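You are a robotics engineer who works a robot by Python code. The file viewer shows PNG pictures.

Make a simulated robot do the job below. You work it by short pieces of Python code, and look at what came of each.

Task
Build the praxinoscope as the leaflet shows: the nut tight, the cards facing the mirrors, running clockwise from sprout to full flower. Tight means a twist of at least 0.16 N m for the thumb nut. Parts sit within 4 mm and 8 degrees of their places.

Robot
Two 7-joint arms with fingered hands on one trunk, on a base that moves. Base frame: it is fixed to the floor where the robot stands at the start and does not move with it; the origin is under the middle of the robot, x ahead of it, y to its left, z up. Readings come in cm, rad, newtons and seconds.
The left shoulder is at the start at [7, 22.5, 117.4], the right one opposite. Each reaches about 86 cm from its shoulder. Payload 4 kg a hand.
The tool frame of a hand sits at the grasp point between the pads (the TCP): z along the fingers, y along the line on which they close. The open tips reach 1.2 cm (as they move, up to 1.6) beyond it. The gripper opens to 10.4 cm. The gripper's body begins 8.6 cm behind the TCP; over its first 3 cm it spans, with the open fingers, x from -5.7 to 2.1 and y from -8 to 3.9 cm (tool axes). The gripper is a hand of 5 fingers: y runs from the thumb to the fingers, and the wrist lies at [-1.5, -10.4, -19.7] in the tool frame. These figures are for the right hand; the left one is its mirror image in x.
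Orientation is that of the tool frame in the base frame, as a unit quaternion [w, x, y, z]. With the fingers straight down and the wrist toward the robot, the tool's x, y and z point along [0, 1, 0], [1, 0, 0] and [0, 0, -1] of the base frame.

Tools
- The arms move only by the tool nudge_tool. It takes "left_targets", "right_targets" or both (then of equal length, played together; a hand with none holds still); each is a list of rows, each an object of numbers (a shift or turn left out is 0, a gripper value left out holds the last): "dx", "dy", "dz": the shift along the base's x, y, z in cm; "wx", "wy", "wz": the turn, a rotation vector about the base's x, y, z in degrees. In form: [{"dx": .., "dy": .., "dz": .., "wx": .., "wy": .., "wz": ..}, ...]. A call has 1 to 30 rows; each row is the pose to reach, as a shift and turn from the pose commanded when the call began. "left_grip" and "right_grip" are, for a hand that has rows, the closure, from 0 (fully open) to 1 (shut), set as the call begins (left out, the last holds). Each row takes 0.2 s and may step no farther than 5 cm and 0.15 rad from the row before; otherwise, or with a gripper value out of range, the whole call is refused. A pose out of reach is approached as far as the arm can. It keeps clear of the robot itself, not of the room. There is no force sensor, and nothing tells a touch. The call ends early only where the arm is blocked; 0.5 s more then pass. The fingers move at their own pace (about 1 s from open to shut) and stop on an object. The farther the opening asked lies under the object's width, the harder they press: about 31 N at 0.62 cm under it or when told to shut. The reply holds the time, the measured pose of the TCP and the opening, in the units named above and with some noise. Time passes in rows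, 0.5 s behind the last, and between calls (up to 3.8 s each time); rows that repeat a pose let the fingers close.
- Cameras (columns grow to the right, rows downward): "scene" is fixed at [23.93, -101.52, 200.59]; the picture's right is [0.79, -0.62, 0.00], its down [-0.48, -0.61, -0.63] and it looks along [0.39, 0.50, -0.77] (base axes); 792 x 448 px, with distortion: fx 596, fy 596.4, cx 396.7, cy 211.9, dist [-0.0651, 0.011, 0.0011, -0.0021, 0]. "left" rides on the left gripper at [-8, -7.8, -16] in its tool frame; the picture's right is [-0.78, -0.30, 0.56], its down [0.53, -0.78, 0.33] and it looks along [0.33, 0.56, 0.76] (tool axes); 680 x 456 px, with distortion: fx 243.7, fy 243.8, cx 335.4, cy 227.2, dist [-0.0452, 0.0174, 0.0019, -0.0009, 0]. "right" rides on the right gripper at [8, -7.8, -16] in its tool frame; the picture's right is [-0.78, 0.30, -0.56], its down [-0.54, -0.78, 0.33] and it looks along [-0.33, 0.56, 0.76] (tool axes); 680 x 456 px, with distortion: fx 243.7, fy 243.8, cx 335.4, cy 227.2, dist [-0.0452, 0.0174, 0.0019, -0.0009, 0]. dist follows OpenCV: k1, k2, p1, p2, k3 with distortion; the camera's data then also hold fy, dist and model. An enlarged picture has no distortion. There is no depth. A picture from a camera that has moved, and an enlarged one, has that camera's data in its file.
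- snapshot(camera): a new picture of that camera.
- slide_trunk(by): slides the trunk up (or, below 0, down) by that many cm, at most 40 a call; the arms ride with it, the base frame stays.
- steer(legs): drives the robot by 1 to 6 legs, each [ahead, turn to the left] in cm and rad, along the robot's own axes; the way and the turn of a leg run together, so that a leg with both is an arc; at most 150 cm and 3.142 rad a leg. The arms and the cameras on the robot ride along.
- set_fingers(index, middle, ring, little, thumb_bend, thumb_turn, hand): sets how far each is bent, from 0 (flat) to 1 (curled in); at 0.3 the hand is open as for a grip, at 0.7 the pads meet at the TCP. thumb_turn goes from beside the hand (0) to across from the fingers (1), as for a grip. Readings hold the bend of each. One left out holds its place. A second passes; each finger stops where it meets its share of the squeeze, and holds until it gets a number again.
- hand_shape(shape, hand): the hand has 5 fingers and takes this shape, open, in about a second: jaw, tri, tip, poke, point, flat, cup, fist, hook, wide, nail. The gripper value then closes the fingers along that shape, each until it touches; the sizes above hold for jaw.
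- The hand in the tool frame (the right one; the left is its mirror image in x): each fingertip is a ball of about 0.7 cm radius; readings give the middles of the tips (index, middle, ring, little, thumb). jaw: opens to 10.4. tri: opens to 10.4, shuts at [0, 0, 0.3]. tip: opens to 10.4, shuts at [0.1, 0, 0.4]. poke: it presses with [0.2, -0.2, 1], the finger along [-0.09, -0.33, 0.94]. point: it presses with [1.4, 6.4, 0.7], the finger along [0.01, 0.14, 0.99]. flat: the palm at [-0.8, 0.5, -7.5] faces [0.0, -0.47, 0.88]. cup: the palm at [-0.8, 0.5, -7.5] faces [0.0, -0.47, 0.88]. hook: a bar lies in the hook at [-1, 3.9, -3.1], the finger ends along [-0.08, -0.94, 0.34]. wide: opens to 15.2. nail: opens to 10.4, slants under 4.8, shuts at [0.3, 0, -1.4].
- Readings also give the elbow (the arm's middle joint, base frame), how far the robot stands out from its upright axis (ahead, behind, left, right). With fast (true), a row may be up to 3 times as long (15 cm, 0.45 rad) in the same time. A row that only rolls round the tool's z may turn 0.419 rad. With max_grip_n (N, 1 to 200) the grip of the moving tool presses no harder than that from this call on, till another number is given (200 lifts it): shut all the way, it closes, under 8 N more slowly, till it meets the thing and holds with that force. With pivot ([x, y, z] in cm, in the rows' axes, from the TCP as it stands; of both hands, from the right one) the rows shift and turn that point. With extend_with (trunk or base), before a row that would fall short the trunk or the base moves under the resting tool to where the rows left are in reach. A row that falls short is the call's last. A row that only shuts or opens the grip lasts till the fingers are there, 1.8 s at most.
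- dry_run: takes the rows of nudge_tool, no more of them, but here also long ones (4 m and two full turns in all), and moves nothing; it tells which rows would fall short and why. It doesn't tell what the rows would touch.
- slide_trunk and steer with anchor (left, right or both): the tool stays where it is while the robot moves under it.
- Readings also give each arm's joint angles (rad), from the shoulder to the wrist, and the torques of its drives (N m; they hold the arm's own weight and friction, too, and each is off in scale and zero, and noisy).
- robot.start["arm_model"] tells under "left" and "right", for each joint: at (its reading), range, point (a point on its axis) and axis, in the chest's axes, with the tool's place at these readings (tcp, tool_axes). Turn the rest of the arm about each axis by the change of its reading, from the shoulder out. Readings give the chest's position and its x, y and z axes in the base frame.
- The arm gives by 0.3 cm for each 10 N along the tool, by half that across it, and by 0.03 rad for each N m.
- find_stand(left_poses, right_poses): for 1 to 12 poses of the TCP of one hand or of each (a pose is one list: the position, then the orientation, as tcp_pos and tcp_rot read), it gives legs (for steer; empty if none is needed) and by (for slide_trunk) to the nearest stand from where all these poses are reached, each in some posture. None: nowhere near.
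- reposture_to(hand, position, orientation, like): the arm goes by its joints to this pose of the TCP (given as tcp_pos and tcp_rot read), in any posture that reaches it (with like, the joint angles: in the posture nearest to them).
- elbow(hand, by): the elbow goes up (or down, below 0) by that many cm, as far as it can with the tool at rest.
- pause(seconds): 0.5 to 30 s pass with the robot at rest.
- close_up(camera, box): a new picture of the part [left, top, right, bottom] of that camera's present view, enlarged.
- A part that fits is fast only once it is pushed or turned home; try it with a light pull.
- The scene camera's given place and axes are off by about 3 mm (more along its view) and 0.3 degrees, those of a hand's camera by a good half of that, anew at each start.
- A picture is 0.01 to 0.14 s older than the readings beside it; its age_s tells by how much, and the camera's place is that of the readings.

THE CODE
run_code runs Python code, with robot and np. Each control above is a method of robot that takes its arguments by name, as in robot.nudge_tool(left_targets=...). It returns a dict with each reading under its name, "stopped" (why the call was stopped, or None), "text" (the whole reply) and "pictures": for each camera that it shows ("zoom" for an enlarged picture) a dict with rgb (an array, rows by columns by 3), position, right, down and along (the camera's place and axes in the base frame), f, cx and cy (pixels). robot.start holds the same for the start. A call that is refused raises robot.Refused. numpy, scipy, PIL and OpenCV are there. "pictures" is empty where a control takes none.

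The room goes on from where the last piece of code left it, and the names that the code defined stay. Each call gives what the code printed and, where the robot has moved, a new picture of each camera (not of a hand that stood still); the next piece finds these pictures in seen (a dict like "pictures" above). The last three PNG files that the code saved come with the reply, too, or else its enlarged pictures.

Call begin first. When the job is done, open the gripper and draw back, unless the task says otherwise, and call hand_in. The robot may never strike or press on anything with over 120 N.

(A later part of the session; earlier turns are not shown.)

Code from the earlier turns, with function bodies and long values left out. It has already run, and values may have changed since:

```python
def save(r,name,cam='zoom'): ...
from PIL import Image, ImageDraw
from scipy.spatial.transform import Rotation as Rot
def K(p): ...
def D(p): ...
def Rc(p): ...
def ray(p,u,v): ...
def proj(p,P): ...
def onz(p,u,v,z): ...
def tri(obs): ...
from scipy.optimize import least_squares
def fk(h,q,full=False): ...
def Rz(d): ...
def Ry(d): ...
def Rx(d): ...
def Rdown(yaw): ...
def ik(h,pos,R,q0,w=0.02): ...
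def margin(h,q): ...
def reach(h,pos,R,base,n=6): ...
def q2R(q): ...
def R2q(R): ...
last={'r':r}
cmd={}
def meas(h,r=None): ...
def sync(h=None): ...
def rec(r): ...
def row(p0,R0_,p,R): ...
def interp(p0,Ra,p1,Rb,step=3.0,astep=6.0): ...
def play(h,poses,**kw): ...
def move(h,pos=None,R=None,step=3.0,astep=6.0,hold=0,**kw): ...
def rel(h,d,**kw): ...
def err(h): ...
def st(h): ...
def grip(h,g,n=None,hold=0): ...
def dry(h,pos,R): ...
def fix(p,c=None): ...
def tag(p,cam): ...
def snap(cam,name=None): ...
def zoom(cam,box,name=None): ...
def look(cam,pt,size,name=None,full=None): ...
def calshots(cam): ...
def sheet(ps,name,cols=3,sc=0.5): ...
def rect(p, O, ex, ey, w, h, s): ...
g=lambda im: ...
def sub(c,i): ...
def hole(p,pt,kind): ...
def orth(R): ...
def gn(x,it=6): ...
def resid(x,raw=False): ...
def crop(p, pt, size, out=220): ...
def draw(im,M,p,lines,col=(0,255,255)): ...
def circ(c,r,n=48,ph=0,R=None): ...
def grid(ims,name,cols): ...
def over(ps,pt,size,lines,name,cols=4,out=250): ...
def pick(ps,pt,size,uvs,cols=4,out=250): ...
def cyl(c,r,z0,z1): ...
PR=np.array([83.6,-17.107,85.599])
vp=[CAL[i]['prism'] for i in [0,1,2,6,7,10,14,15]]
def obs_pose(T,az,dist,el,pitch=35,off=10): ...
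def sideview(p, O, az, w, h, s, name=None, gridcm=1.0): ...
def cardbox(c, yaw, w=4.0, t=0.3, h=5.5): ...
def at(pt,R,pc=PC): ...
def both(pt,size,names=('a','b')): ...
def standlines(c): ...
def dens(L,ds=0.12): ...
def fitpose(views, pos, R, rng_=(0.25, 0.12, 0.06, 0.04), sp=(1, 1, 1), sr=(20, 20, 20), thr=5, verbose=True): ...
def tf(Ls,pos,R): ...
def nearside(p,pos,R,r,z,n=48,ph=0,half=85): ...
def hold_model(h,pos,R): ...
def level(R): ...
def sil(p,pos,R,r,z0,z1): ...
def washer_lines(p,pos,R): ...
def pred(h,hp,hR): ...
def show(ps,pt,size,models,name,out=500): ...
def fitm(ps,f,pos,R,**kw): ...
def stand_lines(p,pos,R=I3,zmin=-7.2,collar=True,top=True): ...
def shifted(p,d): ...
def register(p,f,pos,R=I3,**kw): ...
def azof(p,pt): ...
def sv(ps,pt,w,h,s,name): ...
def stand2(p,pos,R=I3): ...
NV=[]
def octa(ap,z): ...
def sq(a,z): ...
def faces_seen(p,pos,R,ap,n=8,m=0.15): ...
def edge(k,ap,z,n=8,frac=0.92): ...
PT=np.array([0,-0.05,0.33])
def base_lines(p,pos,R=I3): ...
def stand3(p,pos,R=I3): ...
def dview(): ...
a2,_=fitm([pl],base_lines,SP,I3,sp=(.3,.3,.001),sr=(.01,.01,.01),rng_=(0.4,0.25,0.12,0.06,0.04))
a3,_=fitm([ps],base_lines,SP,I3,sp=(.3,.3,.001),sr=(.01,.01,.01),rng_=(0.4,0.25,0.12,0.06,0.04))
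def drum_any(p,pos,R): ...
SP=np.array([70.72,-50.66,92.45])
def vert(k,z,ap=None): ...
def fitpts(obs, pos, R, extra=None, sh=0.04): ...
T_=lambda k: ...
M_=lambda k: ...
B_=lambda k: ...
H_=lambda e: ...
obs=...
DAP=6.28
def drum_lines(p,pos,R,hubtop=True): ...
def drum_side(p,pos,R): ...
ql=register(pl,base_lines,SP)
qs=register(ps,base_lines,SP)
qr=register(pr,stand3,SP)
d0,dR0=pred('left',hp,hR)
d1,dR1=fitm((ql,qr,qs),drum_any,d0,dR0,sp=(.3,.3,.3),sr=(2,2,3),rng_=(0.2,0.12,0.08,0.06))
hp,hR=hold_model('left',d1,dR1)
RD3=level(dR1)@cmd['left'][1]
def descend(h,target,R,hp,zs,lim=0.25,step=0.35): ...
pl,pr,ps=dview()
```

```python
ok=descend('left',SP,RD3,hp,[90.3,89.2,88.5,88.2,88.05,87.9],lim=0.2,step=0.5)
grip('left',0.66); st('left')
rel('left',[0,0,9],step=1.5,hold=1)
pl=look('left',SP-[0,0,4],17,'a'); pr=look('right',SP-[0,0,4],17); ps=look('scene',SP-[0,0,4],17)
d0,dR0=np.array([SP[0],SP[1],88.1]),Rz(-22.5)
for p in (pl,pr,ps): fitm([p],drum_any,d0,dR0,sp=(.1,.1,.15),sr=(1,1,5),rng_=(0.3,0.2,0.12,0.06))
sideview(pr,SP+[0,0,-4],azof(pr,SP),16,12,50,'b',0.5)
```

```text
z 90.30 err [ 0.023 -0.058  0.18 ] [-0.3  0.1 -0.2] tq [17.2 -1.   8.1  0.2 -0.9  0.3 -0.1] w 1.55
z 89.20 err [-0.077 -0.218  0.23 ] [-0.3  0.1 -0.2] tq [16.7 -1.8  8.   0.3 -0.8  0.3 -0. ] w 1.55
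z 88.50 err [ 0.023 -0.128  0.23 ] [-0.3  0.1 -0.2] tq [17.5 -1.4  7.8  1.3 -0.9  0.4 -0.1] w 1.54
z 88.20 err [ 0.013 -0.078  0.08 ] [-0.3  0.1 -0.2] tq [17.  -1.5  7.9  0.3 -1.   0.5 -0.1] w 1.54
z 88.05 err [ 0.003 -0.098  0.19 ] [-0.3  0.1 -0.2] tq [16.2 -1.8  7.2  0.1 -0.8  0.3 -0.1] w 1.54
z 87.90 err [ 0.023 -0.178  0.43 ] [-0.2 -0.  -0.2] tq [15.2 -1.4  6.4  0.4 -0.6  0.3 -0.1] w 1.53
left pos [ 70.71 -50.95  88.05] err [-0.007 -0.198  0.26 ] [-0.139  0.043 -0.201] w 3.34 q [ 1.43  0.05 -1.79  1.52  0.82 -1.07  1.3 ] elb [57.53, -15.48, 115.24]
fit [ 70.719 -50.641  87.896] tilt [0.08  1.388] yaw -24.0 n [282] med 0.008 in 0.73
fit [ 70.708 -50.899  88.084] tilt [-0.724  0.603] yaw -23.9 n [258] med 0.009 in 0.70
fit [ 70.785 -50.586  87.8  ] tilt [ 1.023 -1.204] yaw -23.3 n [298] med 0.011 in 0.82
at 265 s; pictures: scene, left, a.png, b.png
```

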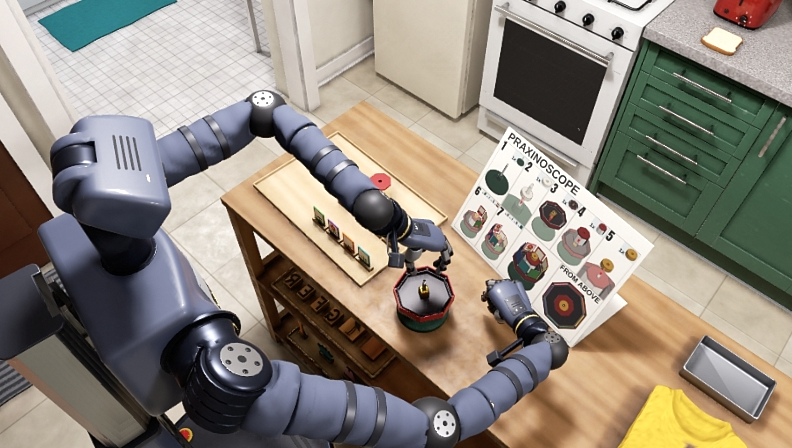

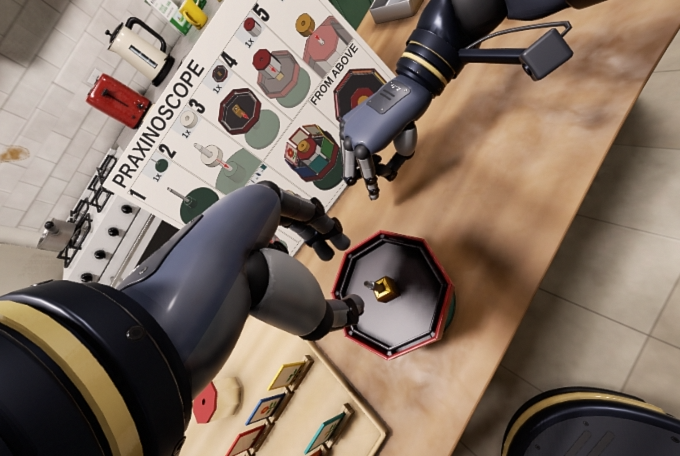

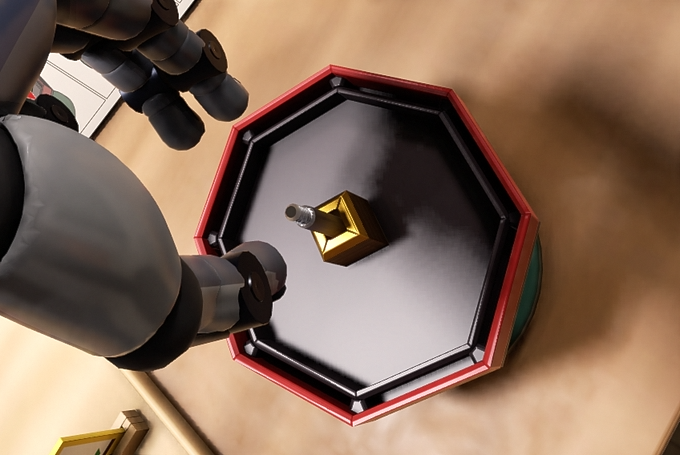

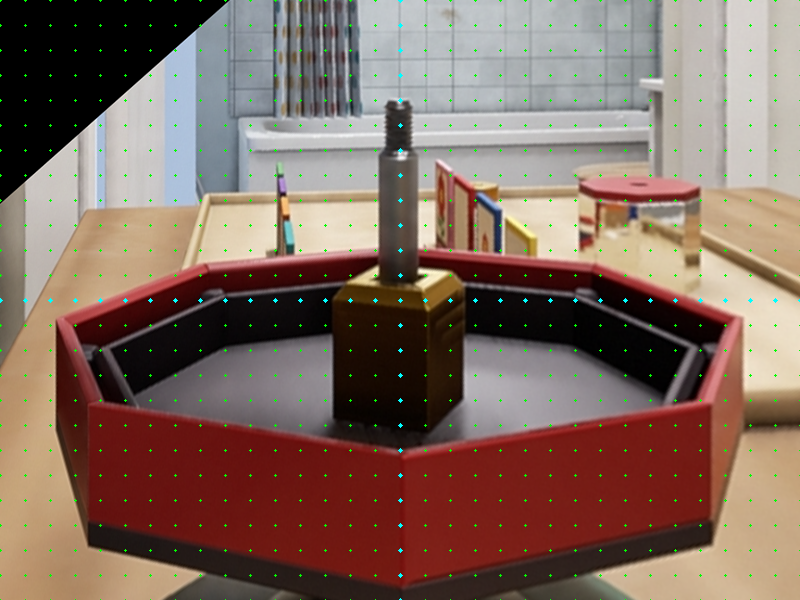

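```python
PAP=2.76; PH=4.95
def prism_lines(p,pos,R,hole=True):
    v=R.T@(p['position']-pos); fs=faces_seen(p,pos,R,PAP); L=[]
    if v[2]>0.8:
        L+=[edge(k,PAP,0) for k in range(8)]
        if hole: L.append(circ([0,0,0],0.45,24))
    else: L+=[edge(k,PAP,0) for k in fs]
    L+=[edge(k,PAP,-0.45) for k in fs]
    return L
pp,pR=fitm(vp[:5],prism_lines,PR,Rz(8.5),sp=(.3,.3,.3),sr=(.01,.01,5),rng_=(0.15,0.08,0.05))
show(vp[:3],pp-[0,0,1],9,[(prism_lines,pp,pR)],'a',400)
yp=np.degrees(np.arctan2(pR[1,0],pR[0,0])); RG=Rdown(yp)
move('left',at(pp+[0,0,9],RG,PT),RG,left_grip=0.32,max_grip_n=15,hold=1); st('left')
pl=look('left',pp,9); pp2,pR2=fitm([pl],prism_lines,pp,pR,sp=(.3,.3,.02),sr=(.01,.01,5),rng_=(0.25,0.15,0.08,0.05))
if np.linalg.norm(pp2-pp)<0.4:
    move('left',at(pp+[-0.05,0.03,-1.7],RG,PT),RG,step=1.5,hold=1); st('left'); print(last['r']['left_fingertips'])
    pl=look('left',pp,10,'b')
    Image.fromarray(rect(pl,pp+Rz(yp)@[6,4,-1.6],Rz(yp)@[0,-1,0],Rz(yp)@[-1,0,0],8,12,55)).save('c.png')
```

```text
fit [ 83.537 -17.155  85.657] tilt [-0.006 -0.005] yaw 8.9 n [167, 183, 136, 195, 159] med 0.016 in 0.72
left pos [ 83.58 -17.31  95.09] err [-0.006 -0.163  0.103] [-0.236 -0.1   -0.144] w 7.36 q [ 1.56  0.69 -1.73  1.56  0.96 -1.1   1.2 ] elb [51.29, 4.49, 119.79]
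fit [ 83.569 -17.163  85.674] tilt [-0.006 -0.006] yaw 9.0 n [157] med 0.008 in 0.83
left pos [ 83.45 -17.14  84.5 ] err [-0.086 -0.023  0.213] [-0.236 -0.1   -0.144] w 7.36 q [ 1.37  0.64 -1.77  1.44  0.78 -0.96  1.3 ] elb [51.57, 3.05, 114.81]
[[-0.9, 4.22, 0.45], [0.97, 4.23, 0.4], [2.49, -0.69, -5.53], [3.63, -0.83, -6.2], [-0.01, -4.36, 0.31]]
at 270 s; pictures: scene, left, a.png, b.png, c.png
```

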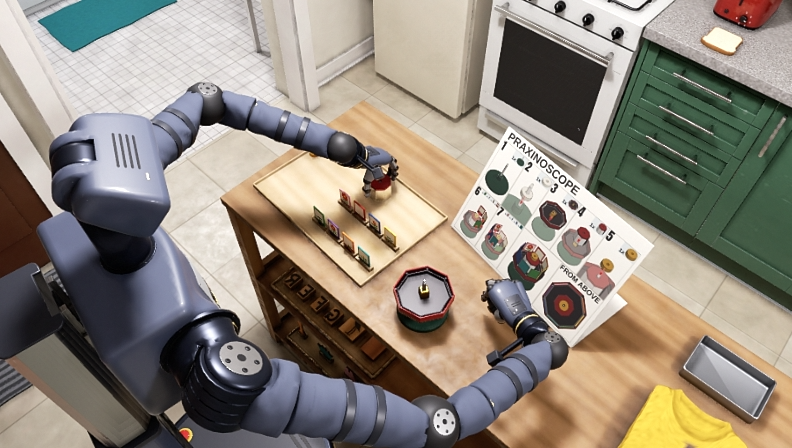

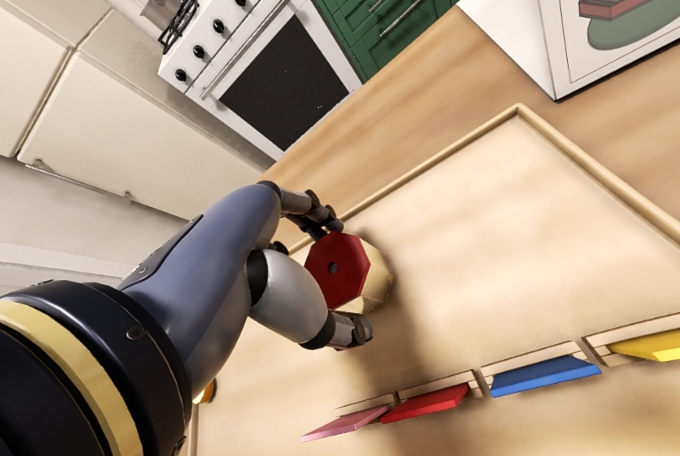

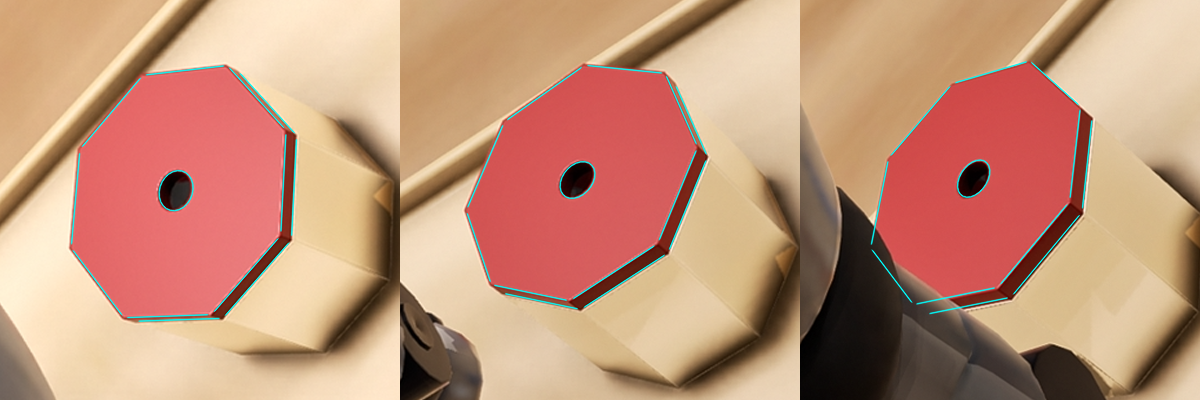

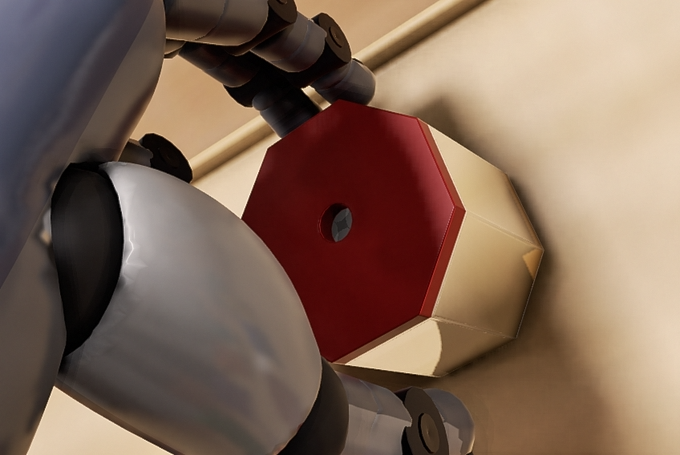

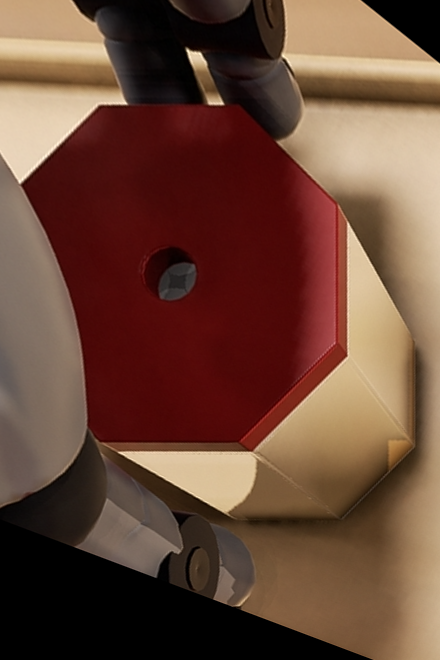

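```python
rel('left',[0.03,-0.1,0]); grip('left',1.0,15,hold=2); st('left'); print(last['r']['left_fingertips'])
rel('left',[0,0,2],step=0.6,hold=1); st('left')
pl=look('left',pp+[0,0,2],9); a,b=fitm([pl],prism_lines,pp+[0,0,2],pR,sp=(.2,.2,.1),sr=(2,2,5),rng_=(0.25,0.15,0.08,0.05))
hp,hR=hold_model('left',a,b)
rel('left',[0,0,13],step=1.5)
RT=Rx(-30)@Rdown(-15)
print(dry('left',[75,-40,100],RT))
move('left',[75,-40,100],RT,step=2,astep=4,hold=1); st('left')
a,b=pred('left',hp,hR); pr=look('right',a+b@[0,0,-4],9,'a')
Image.fromarray(rect(pr,a+b@[4,-4,-PH],b@[-1,0,0],b@[0,1,0],8,8,70)).save('b.png')
```

```text
left pos [ 83.56 -17.29  84.55] err [-0.006 -0.073  0.263] [-0.236 -0.1   -0.144] w 4.97 q [ 1.36  0.63 -1.76  1.44  0.78 -0.96  1.3 ] elb [51.76, 2.88, 114.54]
[[-0.9, 2.98, 0.35], [0.93, 2.98, 0.41], [2.51, -0.67, -5.94], [3.54, -0.83, -6.48], [0.03, -3.48, 0.29]]
left pos [ 83.68 -17.3   86.43] err [ 0.114 -0.083  0.143] [-0.236 -0.1   -0.144] w 4.79 q [ 1.42  0.64 -1.78  1.47  0.82 -0.98  1.29] elb [51.96, 3.26, 115.85]
fit [ 83.565 -17.174  87.597] tilt [ 1.119 -0.139] yaw 10.1 n [67] med 0.003 in 0.85
every row is in reach
left fingertips at the last pose, as now bent (base frame): [[77.7, -41.7, 100.7], [78.2, -40.2, 99.8], [75.3, -34.6, 104.7], [75.5, -33.3, 104.5], [71.6, -39.4, 99.5]]
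left pos [ 75.14 -40.   100.09] err [0.14 0.   0.09] [-0.023 -0.13  -0.11 ] w 4.81 q [ 1.44  0.59 -1.57  1.83  0.89 -0.76  1.39] elb [52.81, 1.78, 116.63]
at 280 s; pictures: scene, left, a.png, b.png
```

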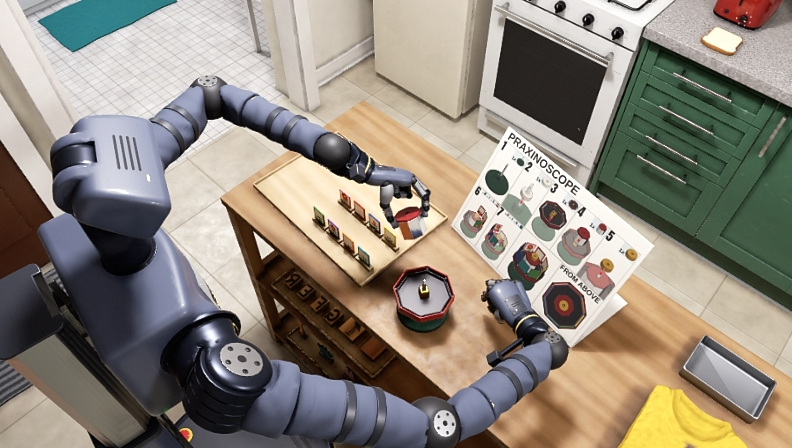

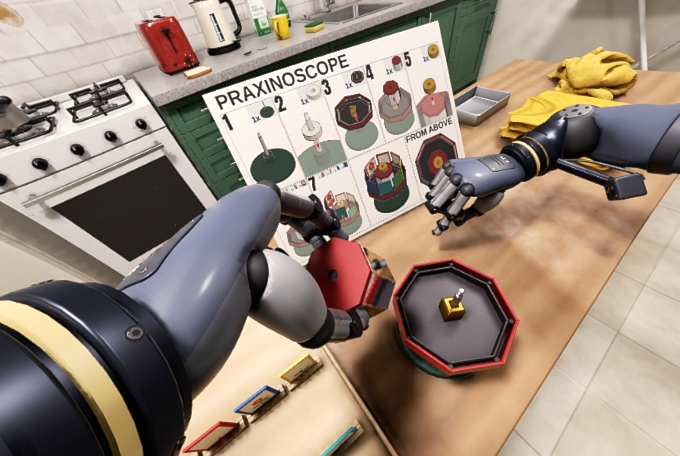

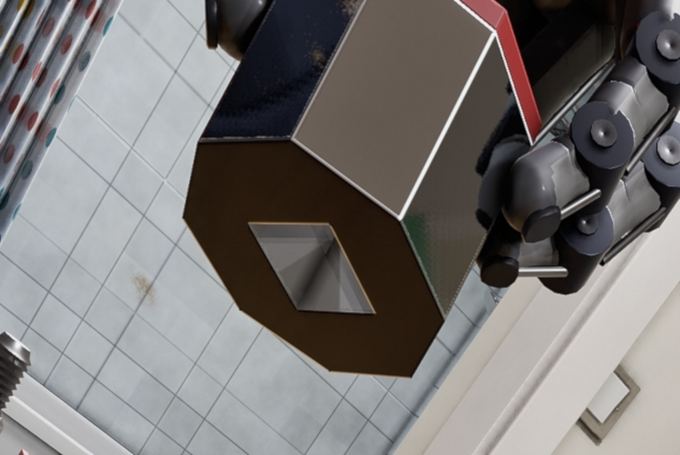

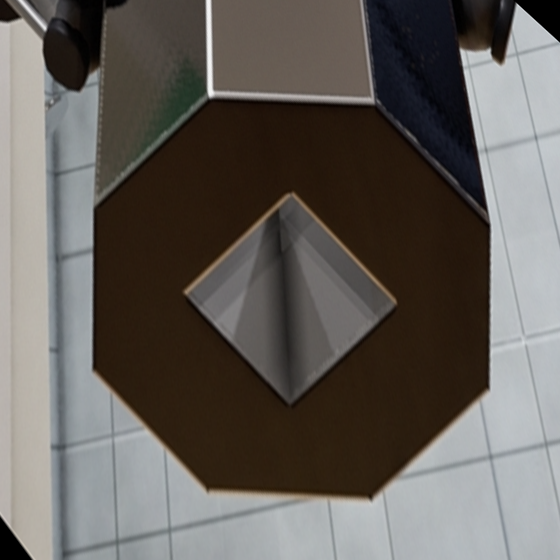

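```python
def yawof(R): return np.degrees(np.arctan2(R[1,0],R[0,0]))
OBS_L=obs_pose([SP[0],SP[1],92],-92,23,6,off=17); print(dry('right',*OBS_L)[:50]); move('right',*OBS_L,step=1.5); st('right')
RPm=Rz(-68.5)@hR.T
print(dry('left',at(SP+[0,0,8],RPm,hp),RPm)[:50])
move('left',at(SP+[1,4,10],RPm,hp),RPm,step=2,astep=4); move('left',at(SP+[0,0,6.2],RPm,hp),RPm,step=1.2,hold=1); st('left')
pl=look('left',SP+[0,0,1],17,'a'); pr=look('right',SP+[0,0,1],13,'b'); ps=look('scene',SP+[0,0,0],17,'c')
```

```text
every row is in reach
right fingertips at the last
right pos [ 82.67 -61.52  85.68] err [ 0.116 -0.114 -0.092] [0.184 0.025 0.062] w 0.0 q [ 0.91  0.68 -0.99  0.76  2.47 -1.17 -1.74] elb [47.71, -79.47, 104.9]
every row is in reach
left fingertips at the last 
left pos [ 70.76 -50.78  97.52] err [ 0.081 -0.085  0.18 ] [-0.269  0.066 -0.322] w 4.83 q [ 1.6   0.17 -1.7   1.47  1.57 -0.78  0.08] elb [57.74, -11.14, 120.7]
at 285 s; pictures: scene, right, left, a.png, b.png, c.png
```

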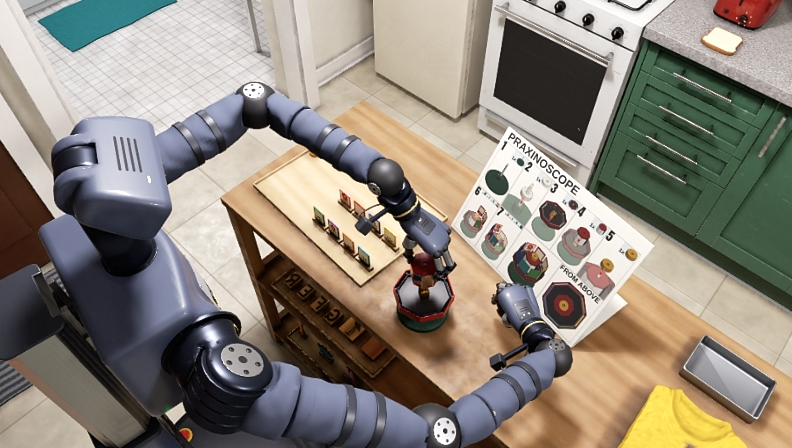

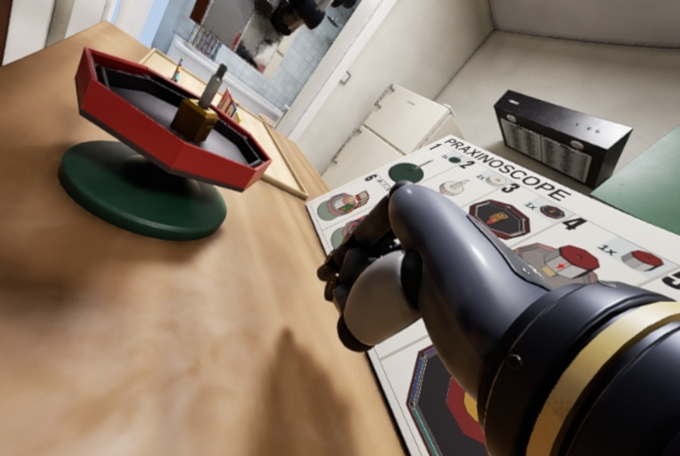

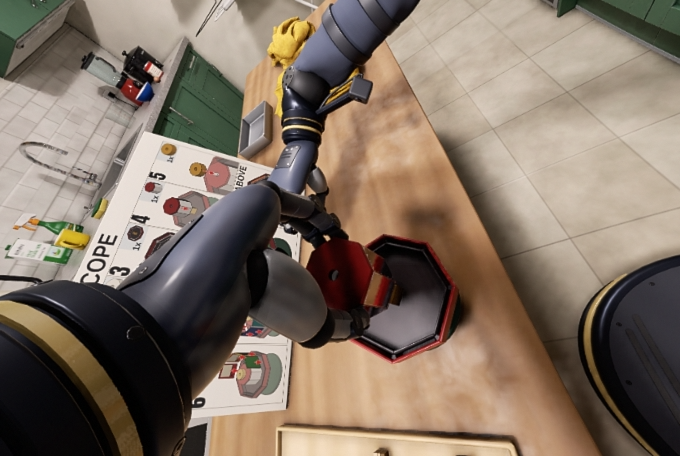

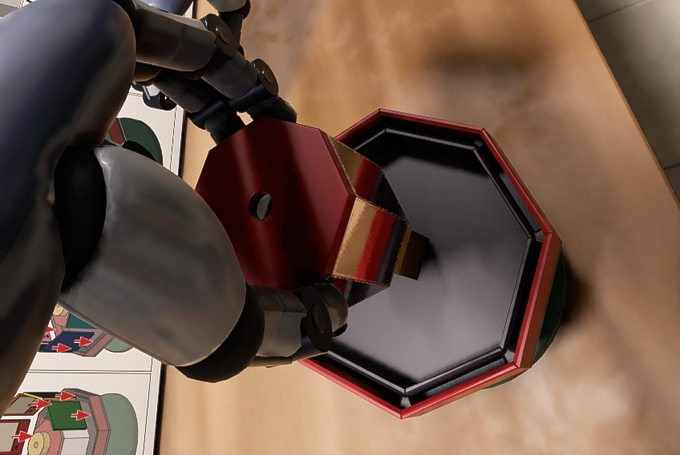

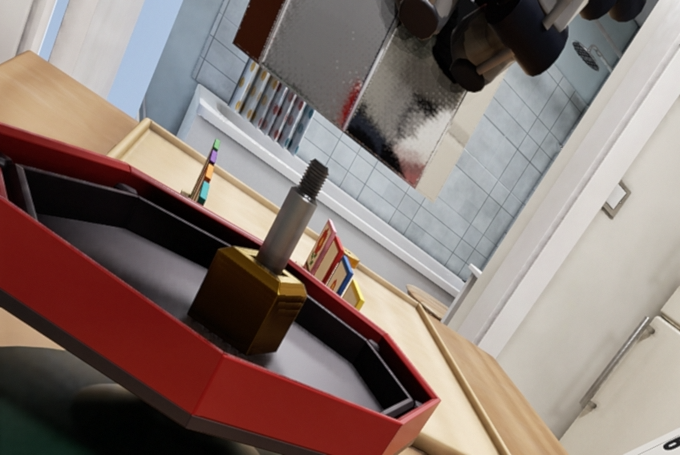

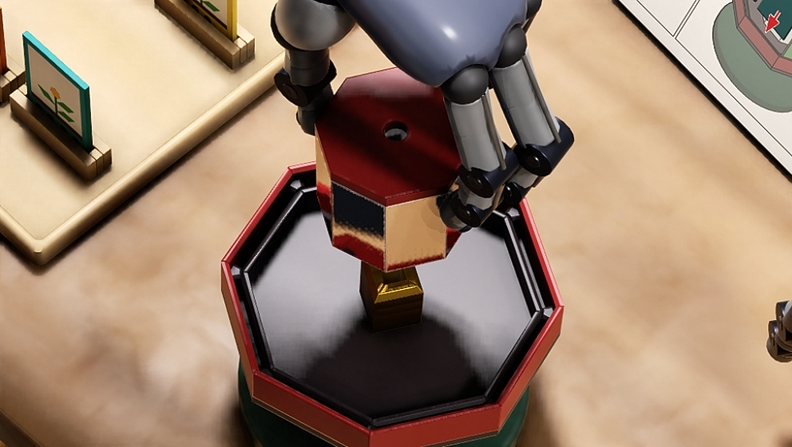

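```python
move('left',at(SP+[0,0,4.2],RPm,hp),RPm,step=0.7,hold=1); st('left')
def pview(): return look('left',SP+[0,0,-1],17), look('right',SP+[0,0,0],14), look('scene',SP+[0,0,-1],17)
pl,pr,ps=pview()
DC=np.array([SP[0],SP[1],88.08])
def drum_top(p,pos,R): return drum_lines(p,pos,R,False)+[edge(k,DAP,-2.16) for k in faces_seen(p,pos,R,DAP,m=0.6)]
for p in (pl,pr,ps): a,b=fitm([p],drum_top,DC,Rz(-23.5),sp=(.15,.15,.05),sr=(.3,.3,3),rng_=(0.2,0.12,0.08,0.05))
def prism_any(p,pos,R):
    L=prism_lines(p,pos,R); fs=faces_seen(p,pos,R,PAP,m=0.05)
    L+=[edge(k,PAP,-PH) for k in fs]
    for k in set(fs)|set((np.array(fs)-1)%8): L.append(np.array([vert(k,-0.6,PAP),vert(k,-PH+0.1,PAP)]))
    return L
p0_,pR0=pred('left',hp,hR)
a,b=fitm((pl,pr,ps),prism_any,p0_,pR0,sp=(.3,.3,.3),sr=(2,2,3),rng_=(0.25,0.15,0.08,0.06)); print(a-SP,a+b@[0,0,-PH]-SP)
show((pl,pr,ps),SP+[0,0,1],11,[(prism_any,a,b),(drum_top,DC,Rz(-23.5))],'a',420)
sv((pl,pr),SP+[0,0,0],8,10,65,'b')
```

```text
left pos [ 70.74 -50.72  95.41] err [ 0.061 -0.025  0.07 ] [-0.269  0.066 -0.322] w 4.83 q [ 1.56  0.18 -1.72  1.47  1.54 -0.75  0.08] elb [57.63, -11.17, 119.62]
fit [ 70.756 -50.656  87.991] tilt [-0.586  0.962] yaw -23.5 n [222] med 0.010 in 0.78
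fit [ 70.643 -50.813  88.182] tilt [ 0.062 -0.034] yaw -23.5 n [316] med 0.007 in 0.87
fit [ 70.69  -50.726  88.097] tilt [-0.015 -0.593] yaw -23.6 n [257] med 0.008 in 0.80
fit [ 70.648 -50.504  96.63 ] tilt [-0.026 -0.883] yaw -69.1 n [174, 107, 192] med 0.022 in 0.55
[-0.072  0.156  4.18 ] [-0.07   0.232 -0.77 ]
[154, -91]
at 287 s; pictures: scene, left, a.png, b.png
```

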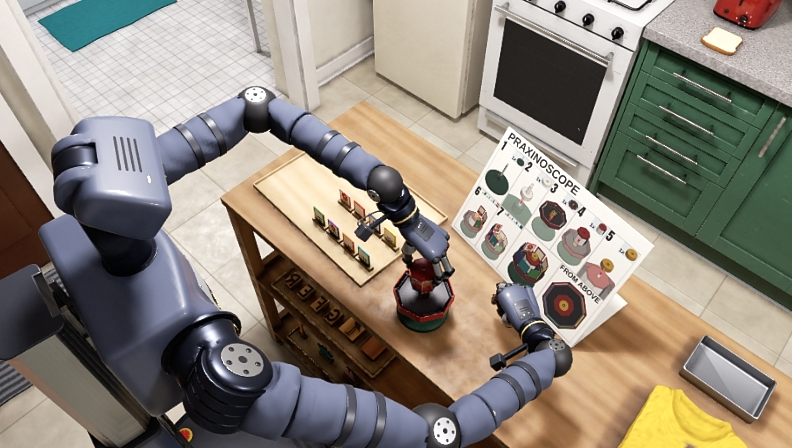

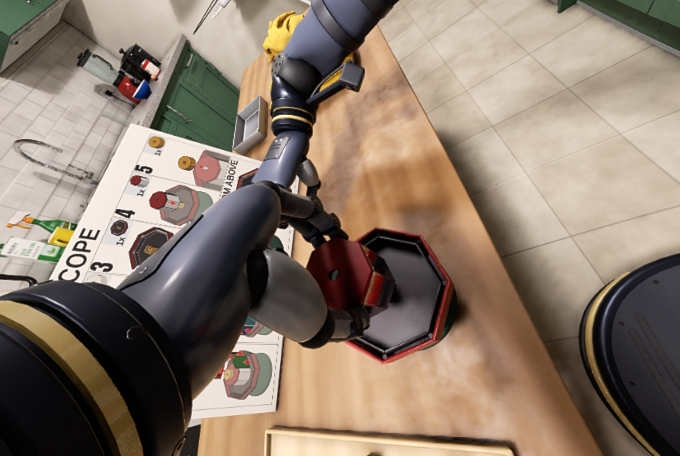

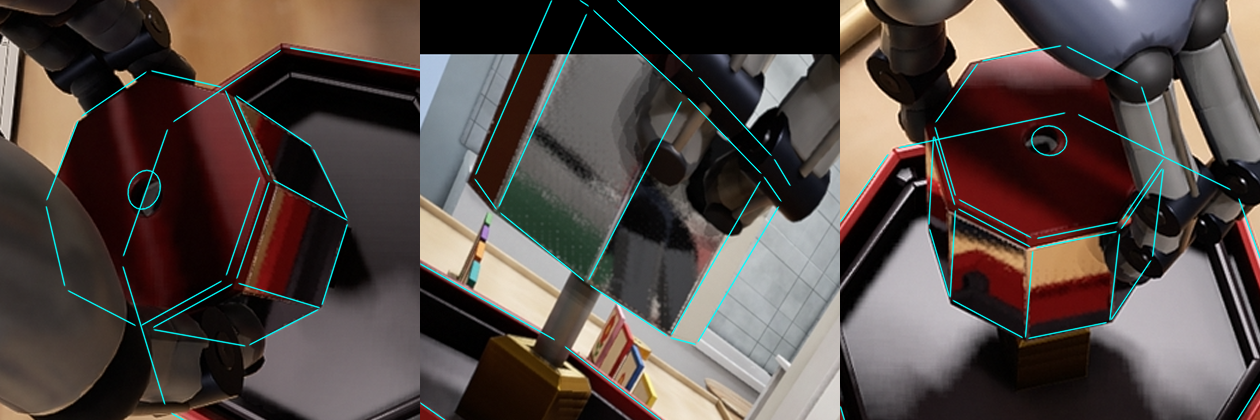

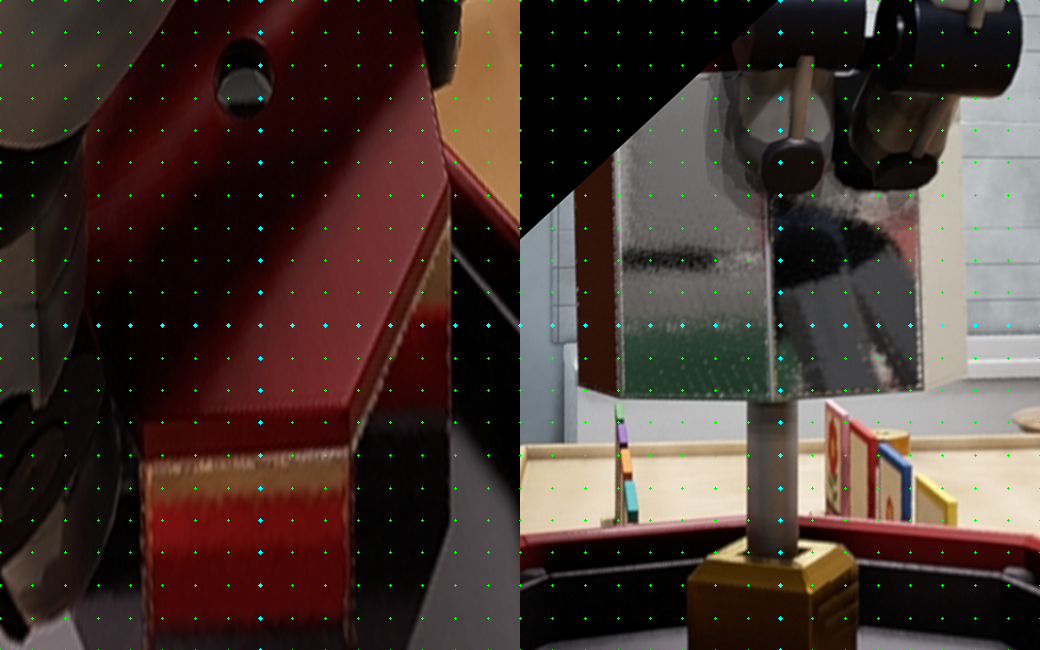

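```python
pl=look('left',SP+[0,0,2],9,'a'); pr=look('right',SP+[0,0,0.5],9,'b'); ps=look('scene',SP+[0,0,1],9,'c')
for p in (pl,pr,ps):
    print([(k,np.round(proj(p,a+b@vert(k,0,PAP))[0]).astype(int).tolist(),np.round(proj(p,a+b@vert(k,-PH,PAP))[0]).astype(int).tolist()) for k in range(8)])
```

```text
[(0, [198, 118], [327, 180]), (1, [155, 226], [294, 272]), (2, [180, 335], [324, 365]), (3, [273, 382], [409, 407]), (4, [382, 322], [503, 358]), (5, [427, 188], [538, 248]), (6, [381, 80], [492, 155]), (7, [286, 58], [405, 132])]
[(0, [534, 131], [402, 359]), (1, [555, 167], [436, 368]), (2, [510, 134], [400, 327]), (3, [424, 54], [317, 258]), (4, [328, -45], [218, 189]), (5, [272, -114], [154, 156]), (6, [314, -90], [183, 198]), (7, [435, 25], [297, 290])]
[(0, [476, 184], [467, 258]), (1, [459, 130], [450, 205]), (2, [402, 102], [396, 177]), (3, [340, 114], [335, 189]), (4, [307, 160], [303, 234]), (5, [323, 214], [319, 288]), (6, [380, 244], [374, 317]), (7, [444, 231], [436, 305])]
at 287 s; pictures: a.png, b.png, c.png
```

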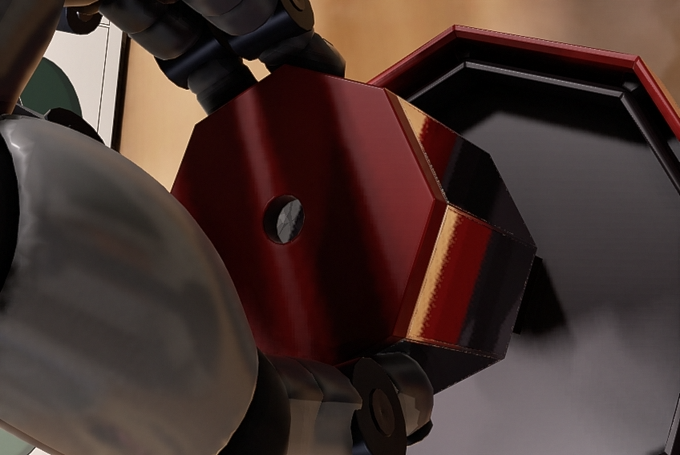

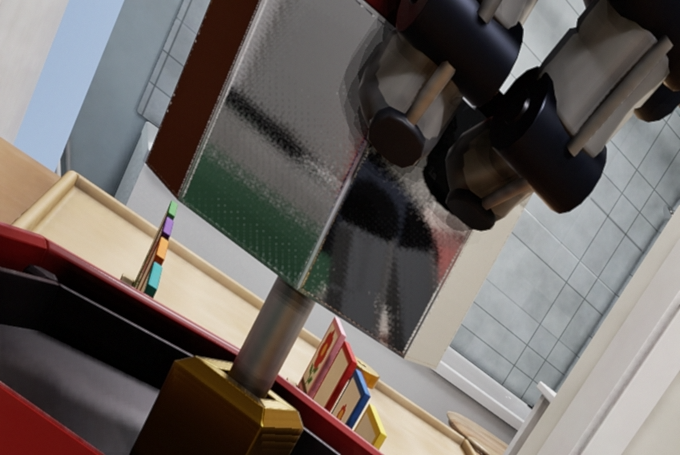

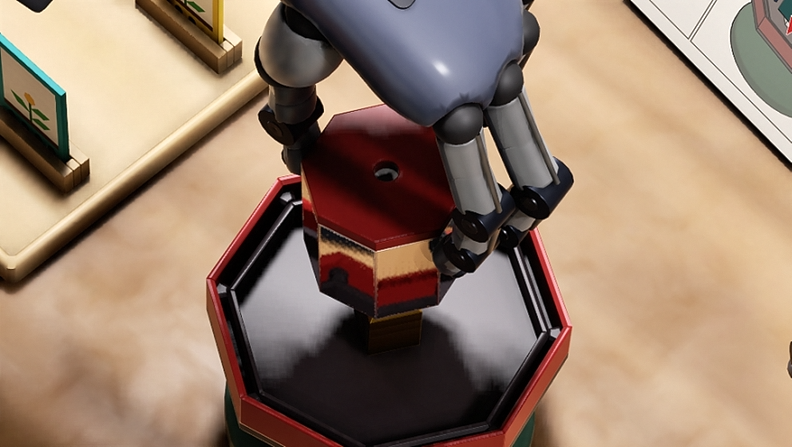

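```python
T_=lambda k:(lambda e:vert(k,0,e[0])); B_=lambda k:(lambda e:vert(k,e[1],e[2]))
ql=shifted(pl,np.array([0.036,0.004,-0.03])); qr=shifted(pr,np.array([-0.1,-0.1,0.05])); qs=shifted(ps,np.array([-0.02,-0.04,0.01]))
obs=[(ql,T_(0),(195.5,123)),(ql,T_(7),(286,64.5)),(ql,T_(6),(384,88)),(ql,T_(5),(434,199)),(ql,T_(4),(391,338)),(ql,B_(6),(490,153)),(ql,B_(5),(537,248)),(ql,B_(4),(504,359)),(ql,[0,0,0],(284,219))]
obs+=[(qr,B_(5),(145,161)),(qr,B_(6),(179,200)),(qr,B_(7),(298,291)),(qr,B_(0),(404,358)),(qr,B_(1),(435,368))]
obs+=[(qs,T_(3),(335,115)),(qs,T_(4),(301,160)),(qs,T_(5),(317,213)),(qs,T_(6),(375,241)),(qs,B_(5),(320,291)),(qs,B_(6),(375,318)),(qs,B_(7),(439,305)),(qs,[0,0,0],(386,171))]
p1,pR1=fitpts(obs,a,b,[2.8,-4.95,2.8]); print(p1-SP,p1+pR1@[0,0,-4.95]-SP)
```

```text
pts [ 70.587 -50.307  96.566] tilt [-1.524  1.688] yaw -69.1 extra [ 2.776 -5.002  2.786] rms 0.022 shifts [-0.003 -0.026  0.016  0.008 -0.002 -0.025 -0.006  0.028  0.009]
[-0.133  0.353  4.116] [-0.001  0.207 -0.83 ]
at 287 s; pictures: none, as the robot has not moved
```

```python
PAP=2.78; PH=5.0
hp,hR=hold_model('left',p1,pR1)
RPm=Rz(-68.5)@hR.T
move('left',at(SP+[0,0,3.0],RPm,hp),RPm,step=0.4,astep=1,hold=1); st('left')
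pl,pr,ps=pview()
sv((pl,pr),SP+[0,0,-1],8,10,65,'a')
a,b=fitm((shifted(pl,np.array([0.036,0.004,-0.03])),shifted(pr,np.array([-0.1,-0.1,0.05])),shifted(ps,np.array([-0.02,-0.04,0.01]))),prism_any,*pred('left',hp,hR),sp=(.3,.3,.3),sr=(2,2,3),rng_=(0.15,0.08,0.06)); print(a-SP,a+b@[0,0,-PH]-SP)
```

```text
left pos [ 70.8  -51.08  94.48] err [ 0.017 -0.069  0.268] [-0.24   0.014 -0.311] w 4.83 q [ 1.55  0.14 -1.72  1.42  1.55 -0.78  0.07] elb [58.13, -12.23, 119.18]
[157, -91]
fit [ 70.775 -50.62   95.468] tilt [-0.123 -0.274] yaw -68.9 n [202, 171, 301] med 0.017 in 0.64
[0.055 0.04  3.018] [ 0.065  0.064 -1.982]
at 288 s; pictures: scene, left, a.png
```

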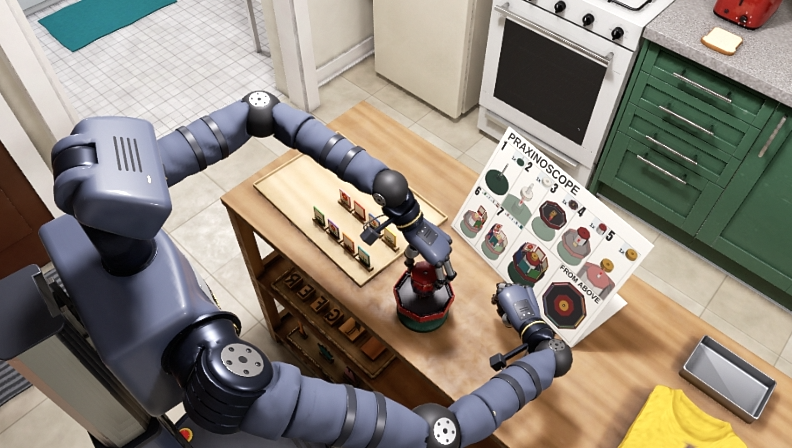

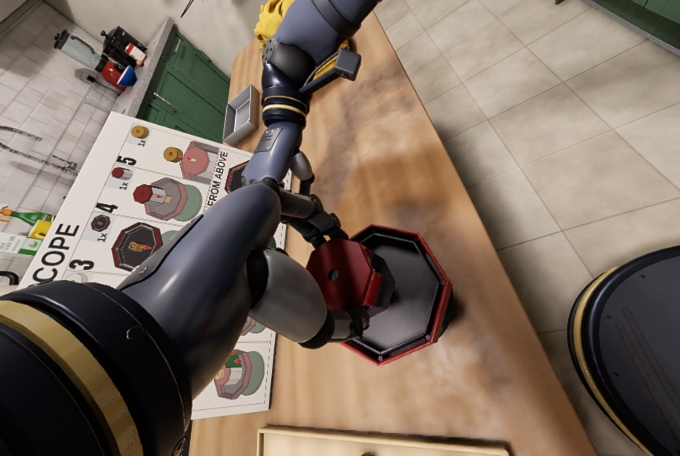

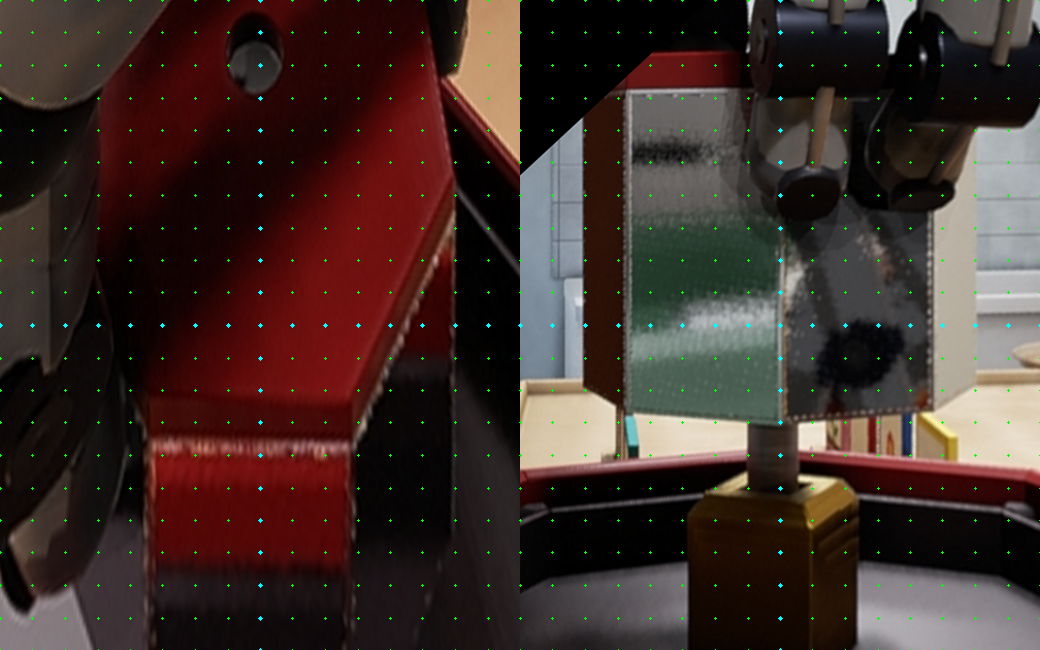

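```python
hp,hR=hold_model('left',np.array([SP[0]+0.09,SP[1]+0.05,95.47]),Rz(-68.8))
RPm=Rz(-68.5)@hR.T
ok=descend('left',SP,RPm,hp,[94.6,94.0,93.6,93.2,92.7,92.2,91.8,91.5,91.3],lim=0.2,step=0.3)
pl,pr,ps=pview(); sideview(pr,SP+[0,0,-2.5],azof(pr,SP),14,9,60,'a',0.5); look('left',SP,8,'b')
```

```text
z 94.60 err [-0.025  0.001  0.058] [ 0.   0.4 -0. ] tq [18.1 -0.9  8.2 -0.7 -0.   0.8 -0.2] w 4.83
z 94.00 err [ 0.085 -0.069  0.108] [ 0.   0.4 -0. ] tq [18.  -0.8  7.9 -0.3 -0.2  0.9 -0.1] w 4.83
z 93.60 err [0.035 0.021 0.098] [ 0.   0.4 -0.1] tq [17.7 -0.6  7.7  0.3 -0.1  0.9 -0.1] w 4.83
z 93.20 err [ 0.015 -0.149  0.078] [ 0.   0.4 -0. ] tq [17.8 -1.   7.9 -0.1 -0.1  0.8 -0.2] w 4.83
z 92.70 err [-0.015 -0.179  0.138] [ 0.   0.4 -0.1] tq [18.3 -0.   8.   0.5 -0.3  0.9 -0.1] w 4.83
z 92.20 err [ 0.065 -0.149  0.118] [ 0.   0.4 -0. ] tq [17.  -0.8  8.  -0.  -0.2  0.9 -0.1] w 4.83
z 91.80 err [ 0.035 -0.109  0.198] [ 0.   0.4 -0.1] tq [17.7 -0.9  8.  -0.3 -0.2  1.  -0.1] w 4.83
z 91.50 err [-0.005  0.011  0.128] [ 0.   0.4 -0.1] tq [17.6 -1.2  7.8 -0.3 -0.2  0.8 -0. ] w 4.83
z 91.30 err [ 0.045 -0.119  0.308] [ 0.   0.4 -0.1] tq [17.7 -0.3  7.6  0.3 -0.2  0.9 -0.1] w 4.83
at 294 s; pictures: scene, left, a.png, b.png
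```

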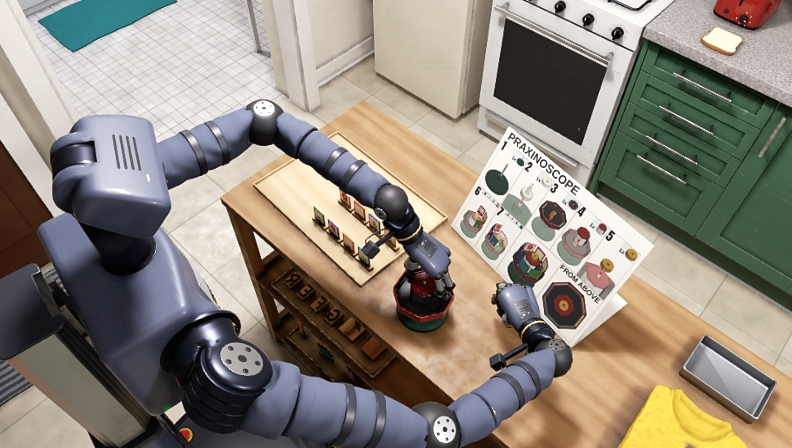

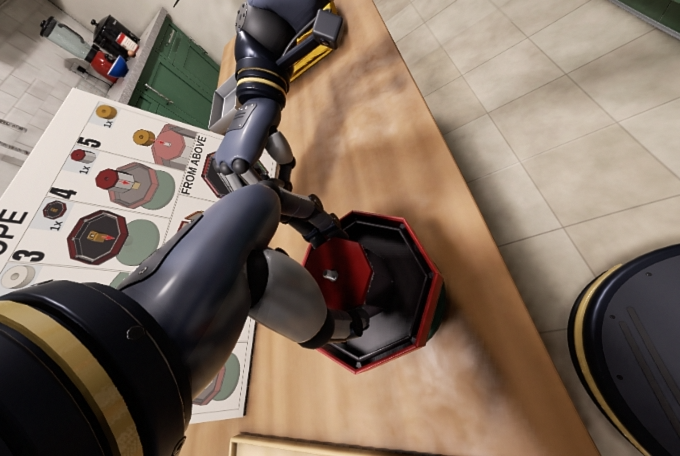

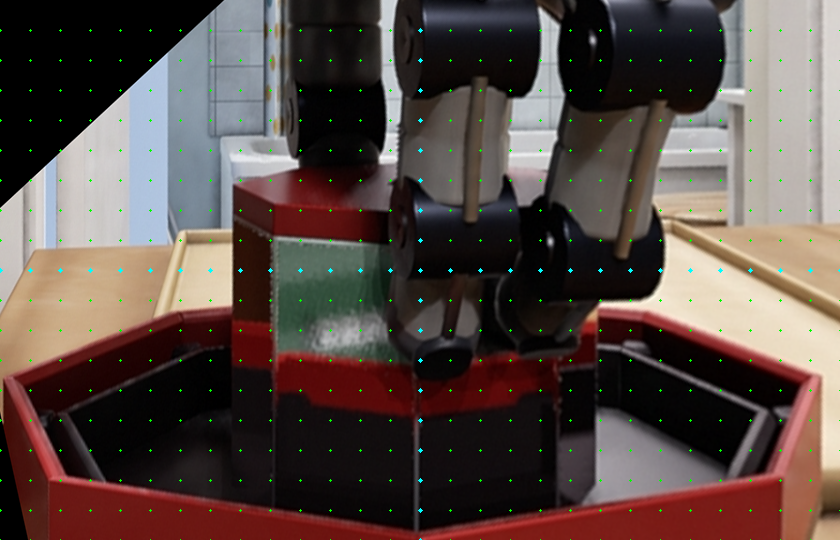

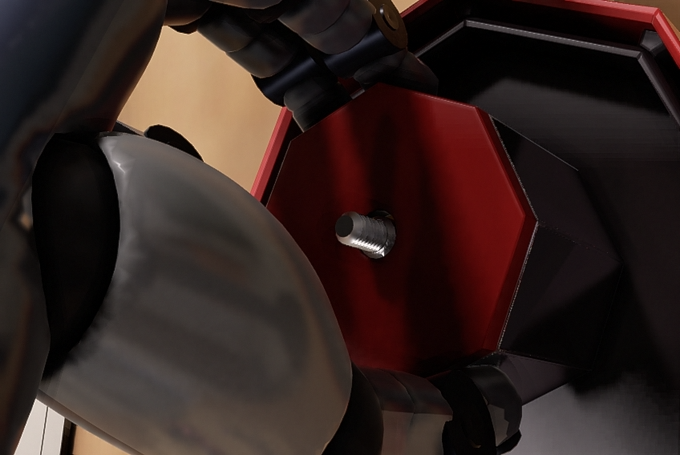

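```python
ok=descend('left',SP,RPm,hp,[91.15,91.0],lim=0.3,step=0.3)
rel('left',[0,0,0.15]); grip('left',0.35); rel('left',[0,0,8],step=1.5,hold=1)
pl,pr,ps=pview(); sideview(pr,SP+[0,0,-2.5],azof(pr,SP),14,9,60,'a',0.5)
a,b=fitm((pl,pr,ps),prism_lines,np.array([SP[0],SP[1],91.3]),Rz(-68.5),sp=(.3,.3,.3),sr=(1,1,3),rng_=(0.2,0.15,0.08,0.06))
NU=np.array([77.9,5.7,81.9])
nu,res=tri([(NV[0],336,240),(NV[1],343,228),(NV[2],329,236)]); print(nu,res)
ns=look('scene',nu,6)
grid([rect(p,nu+[2.5,2.5,0],[0,-1,0],[-1,0,0],5,5,70) for p in NV+[ns]],'b',2)
nr=look('right',nu,6); sideview(nr,nu,azof(nr,nu),8,4,100,'c',0.5)
```

```text
z 91.15 err [ 0.035 -0.109  0.418] [-0.1  0.4 -0. ] tq [16.1 -0.8  7.1 -0.1 -0.2  0.4 -0.2] w 4.85
z 91.00 err [ 0.095 -0.149  0.508] [-0.2  0.3 -0.3] tq [14.9 -1.4  5.7 -0.  -0.1  0.3 -0.1] w 4.92
fit [ 70.669 -50.724  91.382] tilt [-0.244 -0.082] yaw -68.3 n [59, 184, 204] med 0.010 in 0.78
[77.692  5.696 82.143] [0.069, 0.084, 0.028]
at 299 s; pictures: scene, left, a.png, b.png, c.png
```

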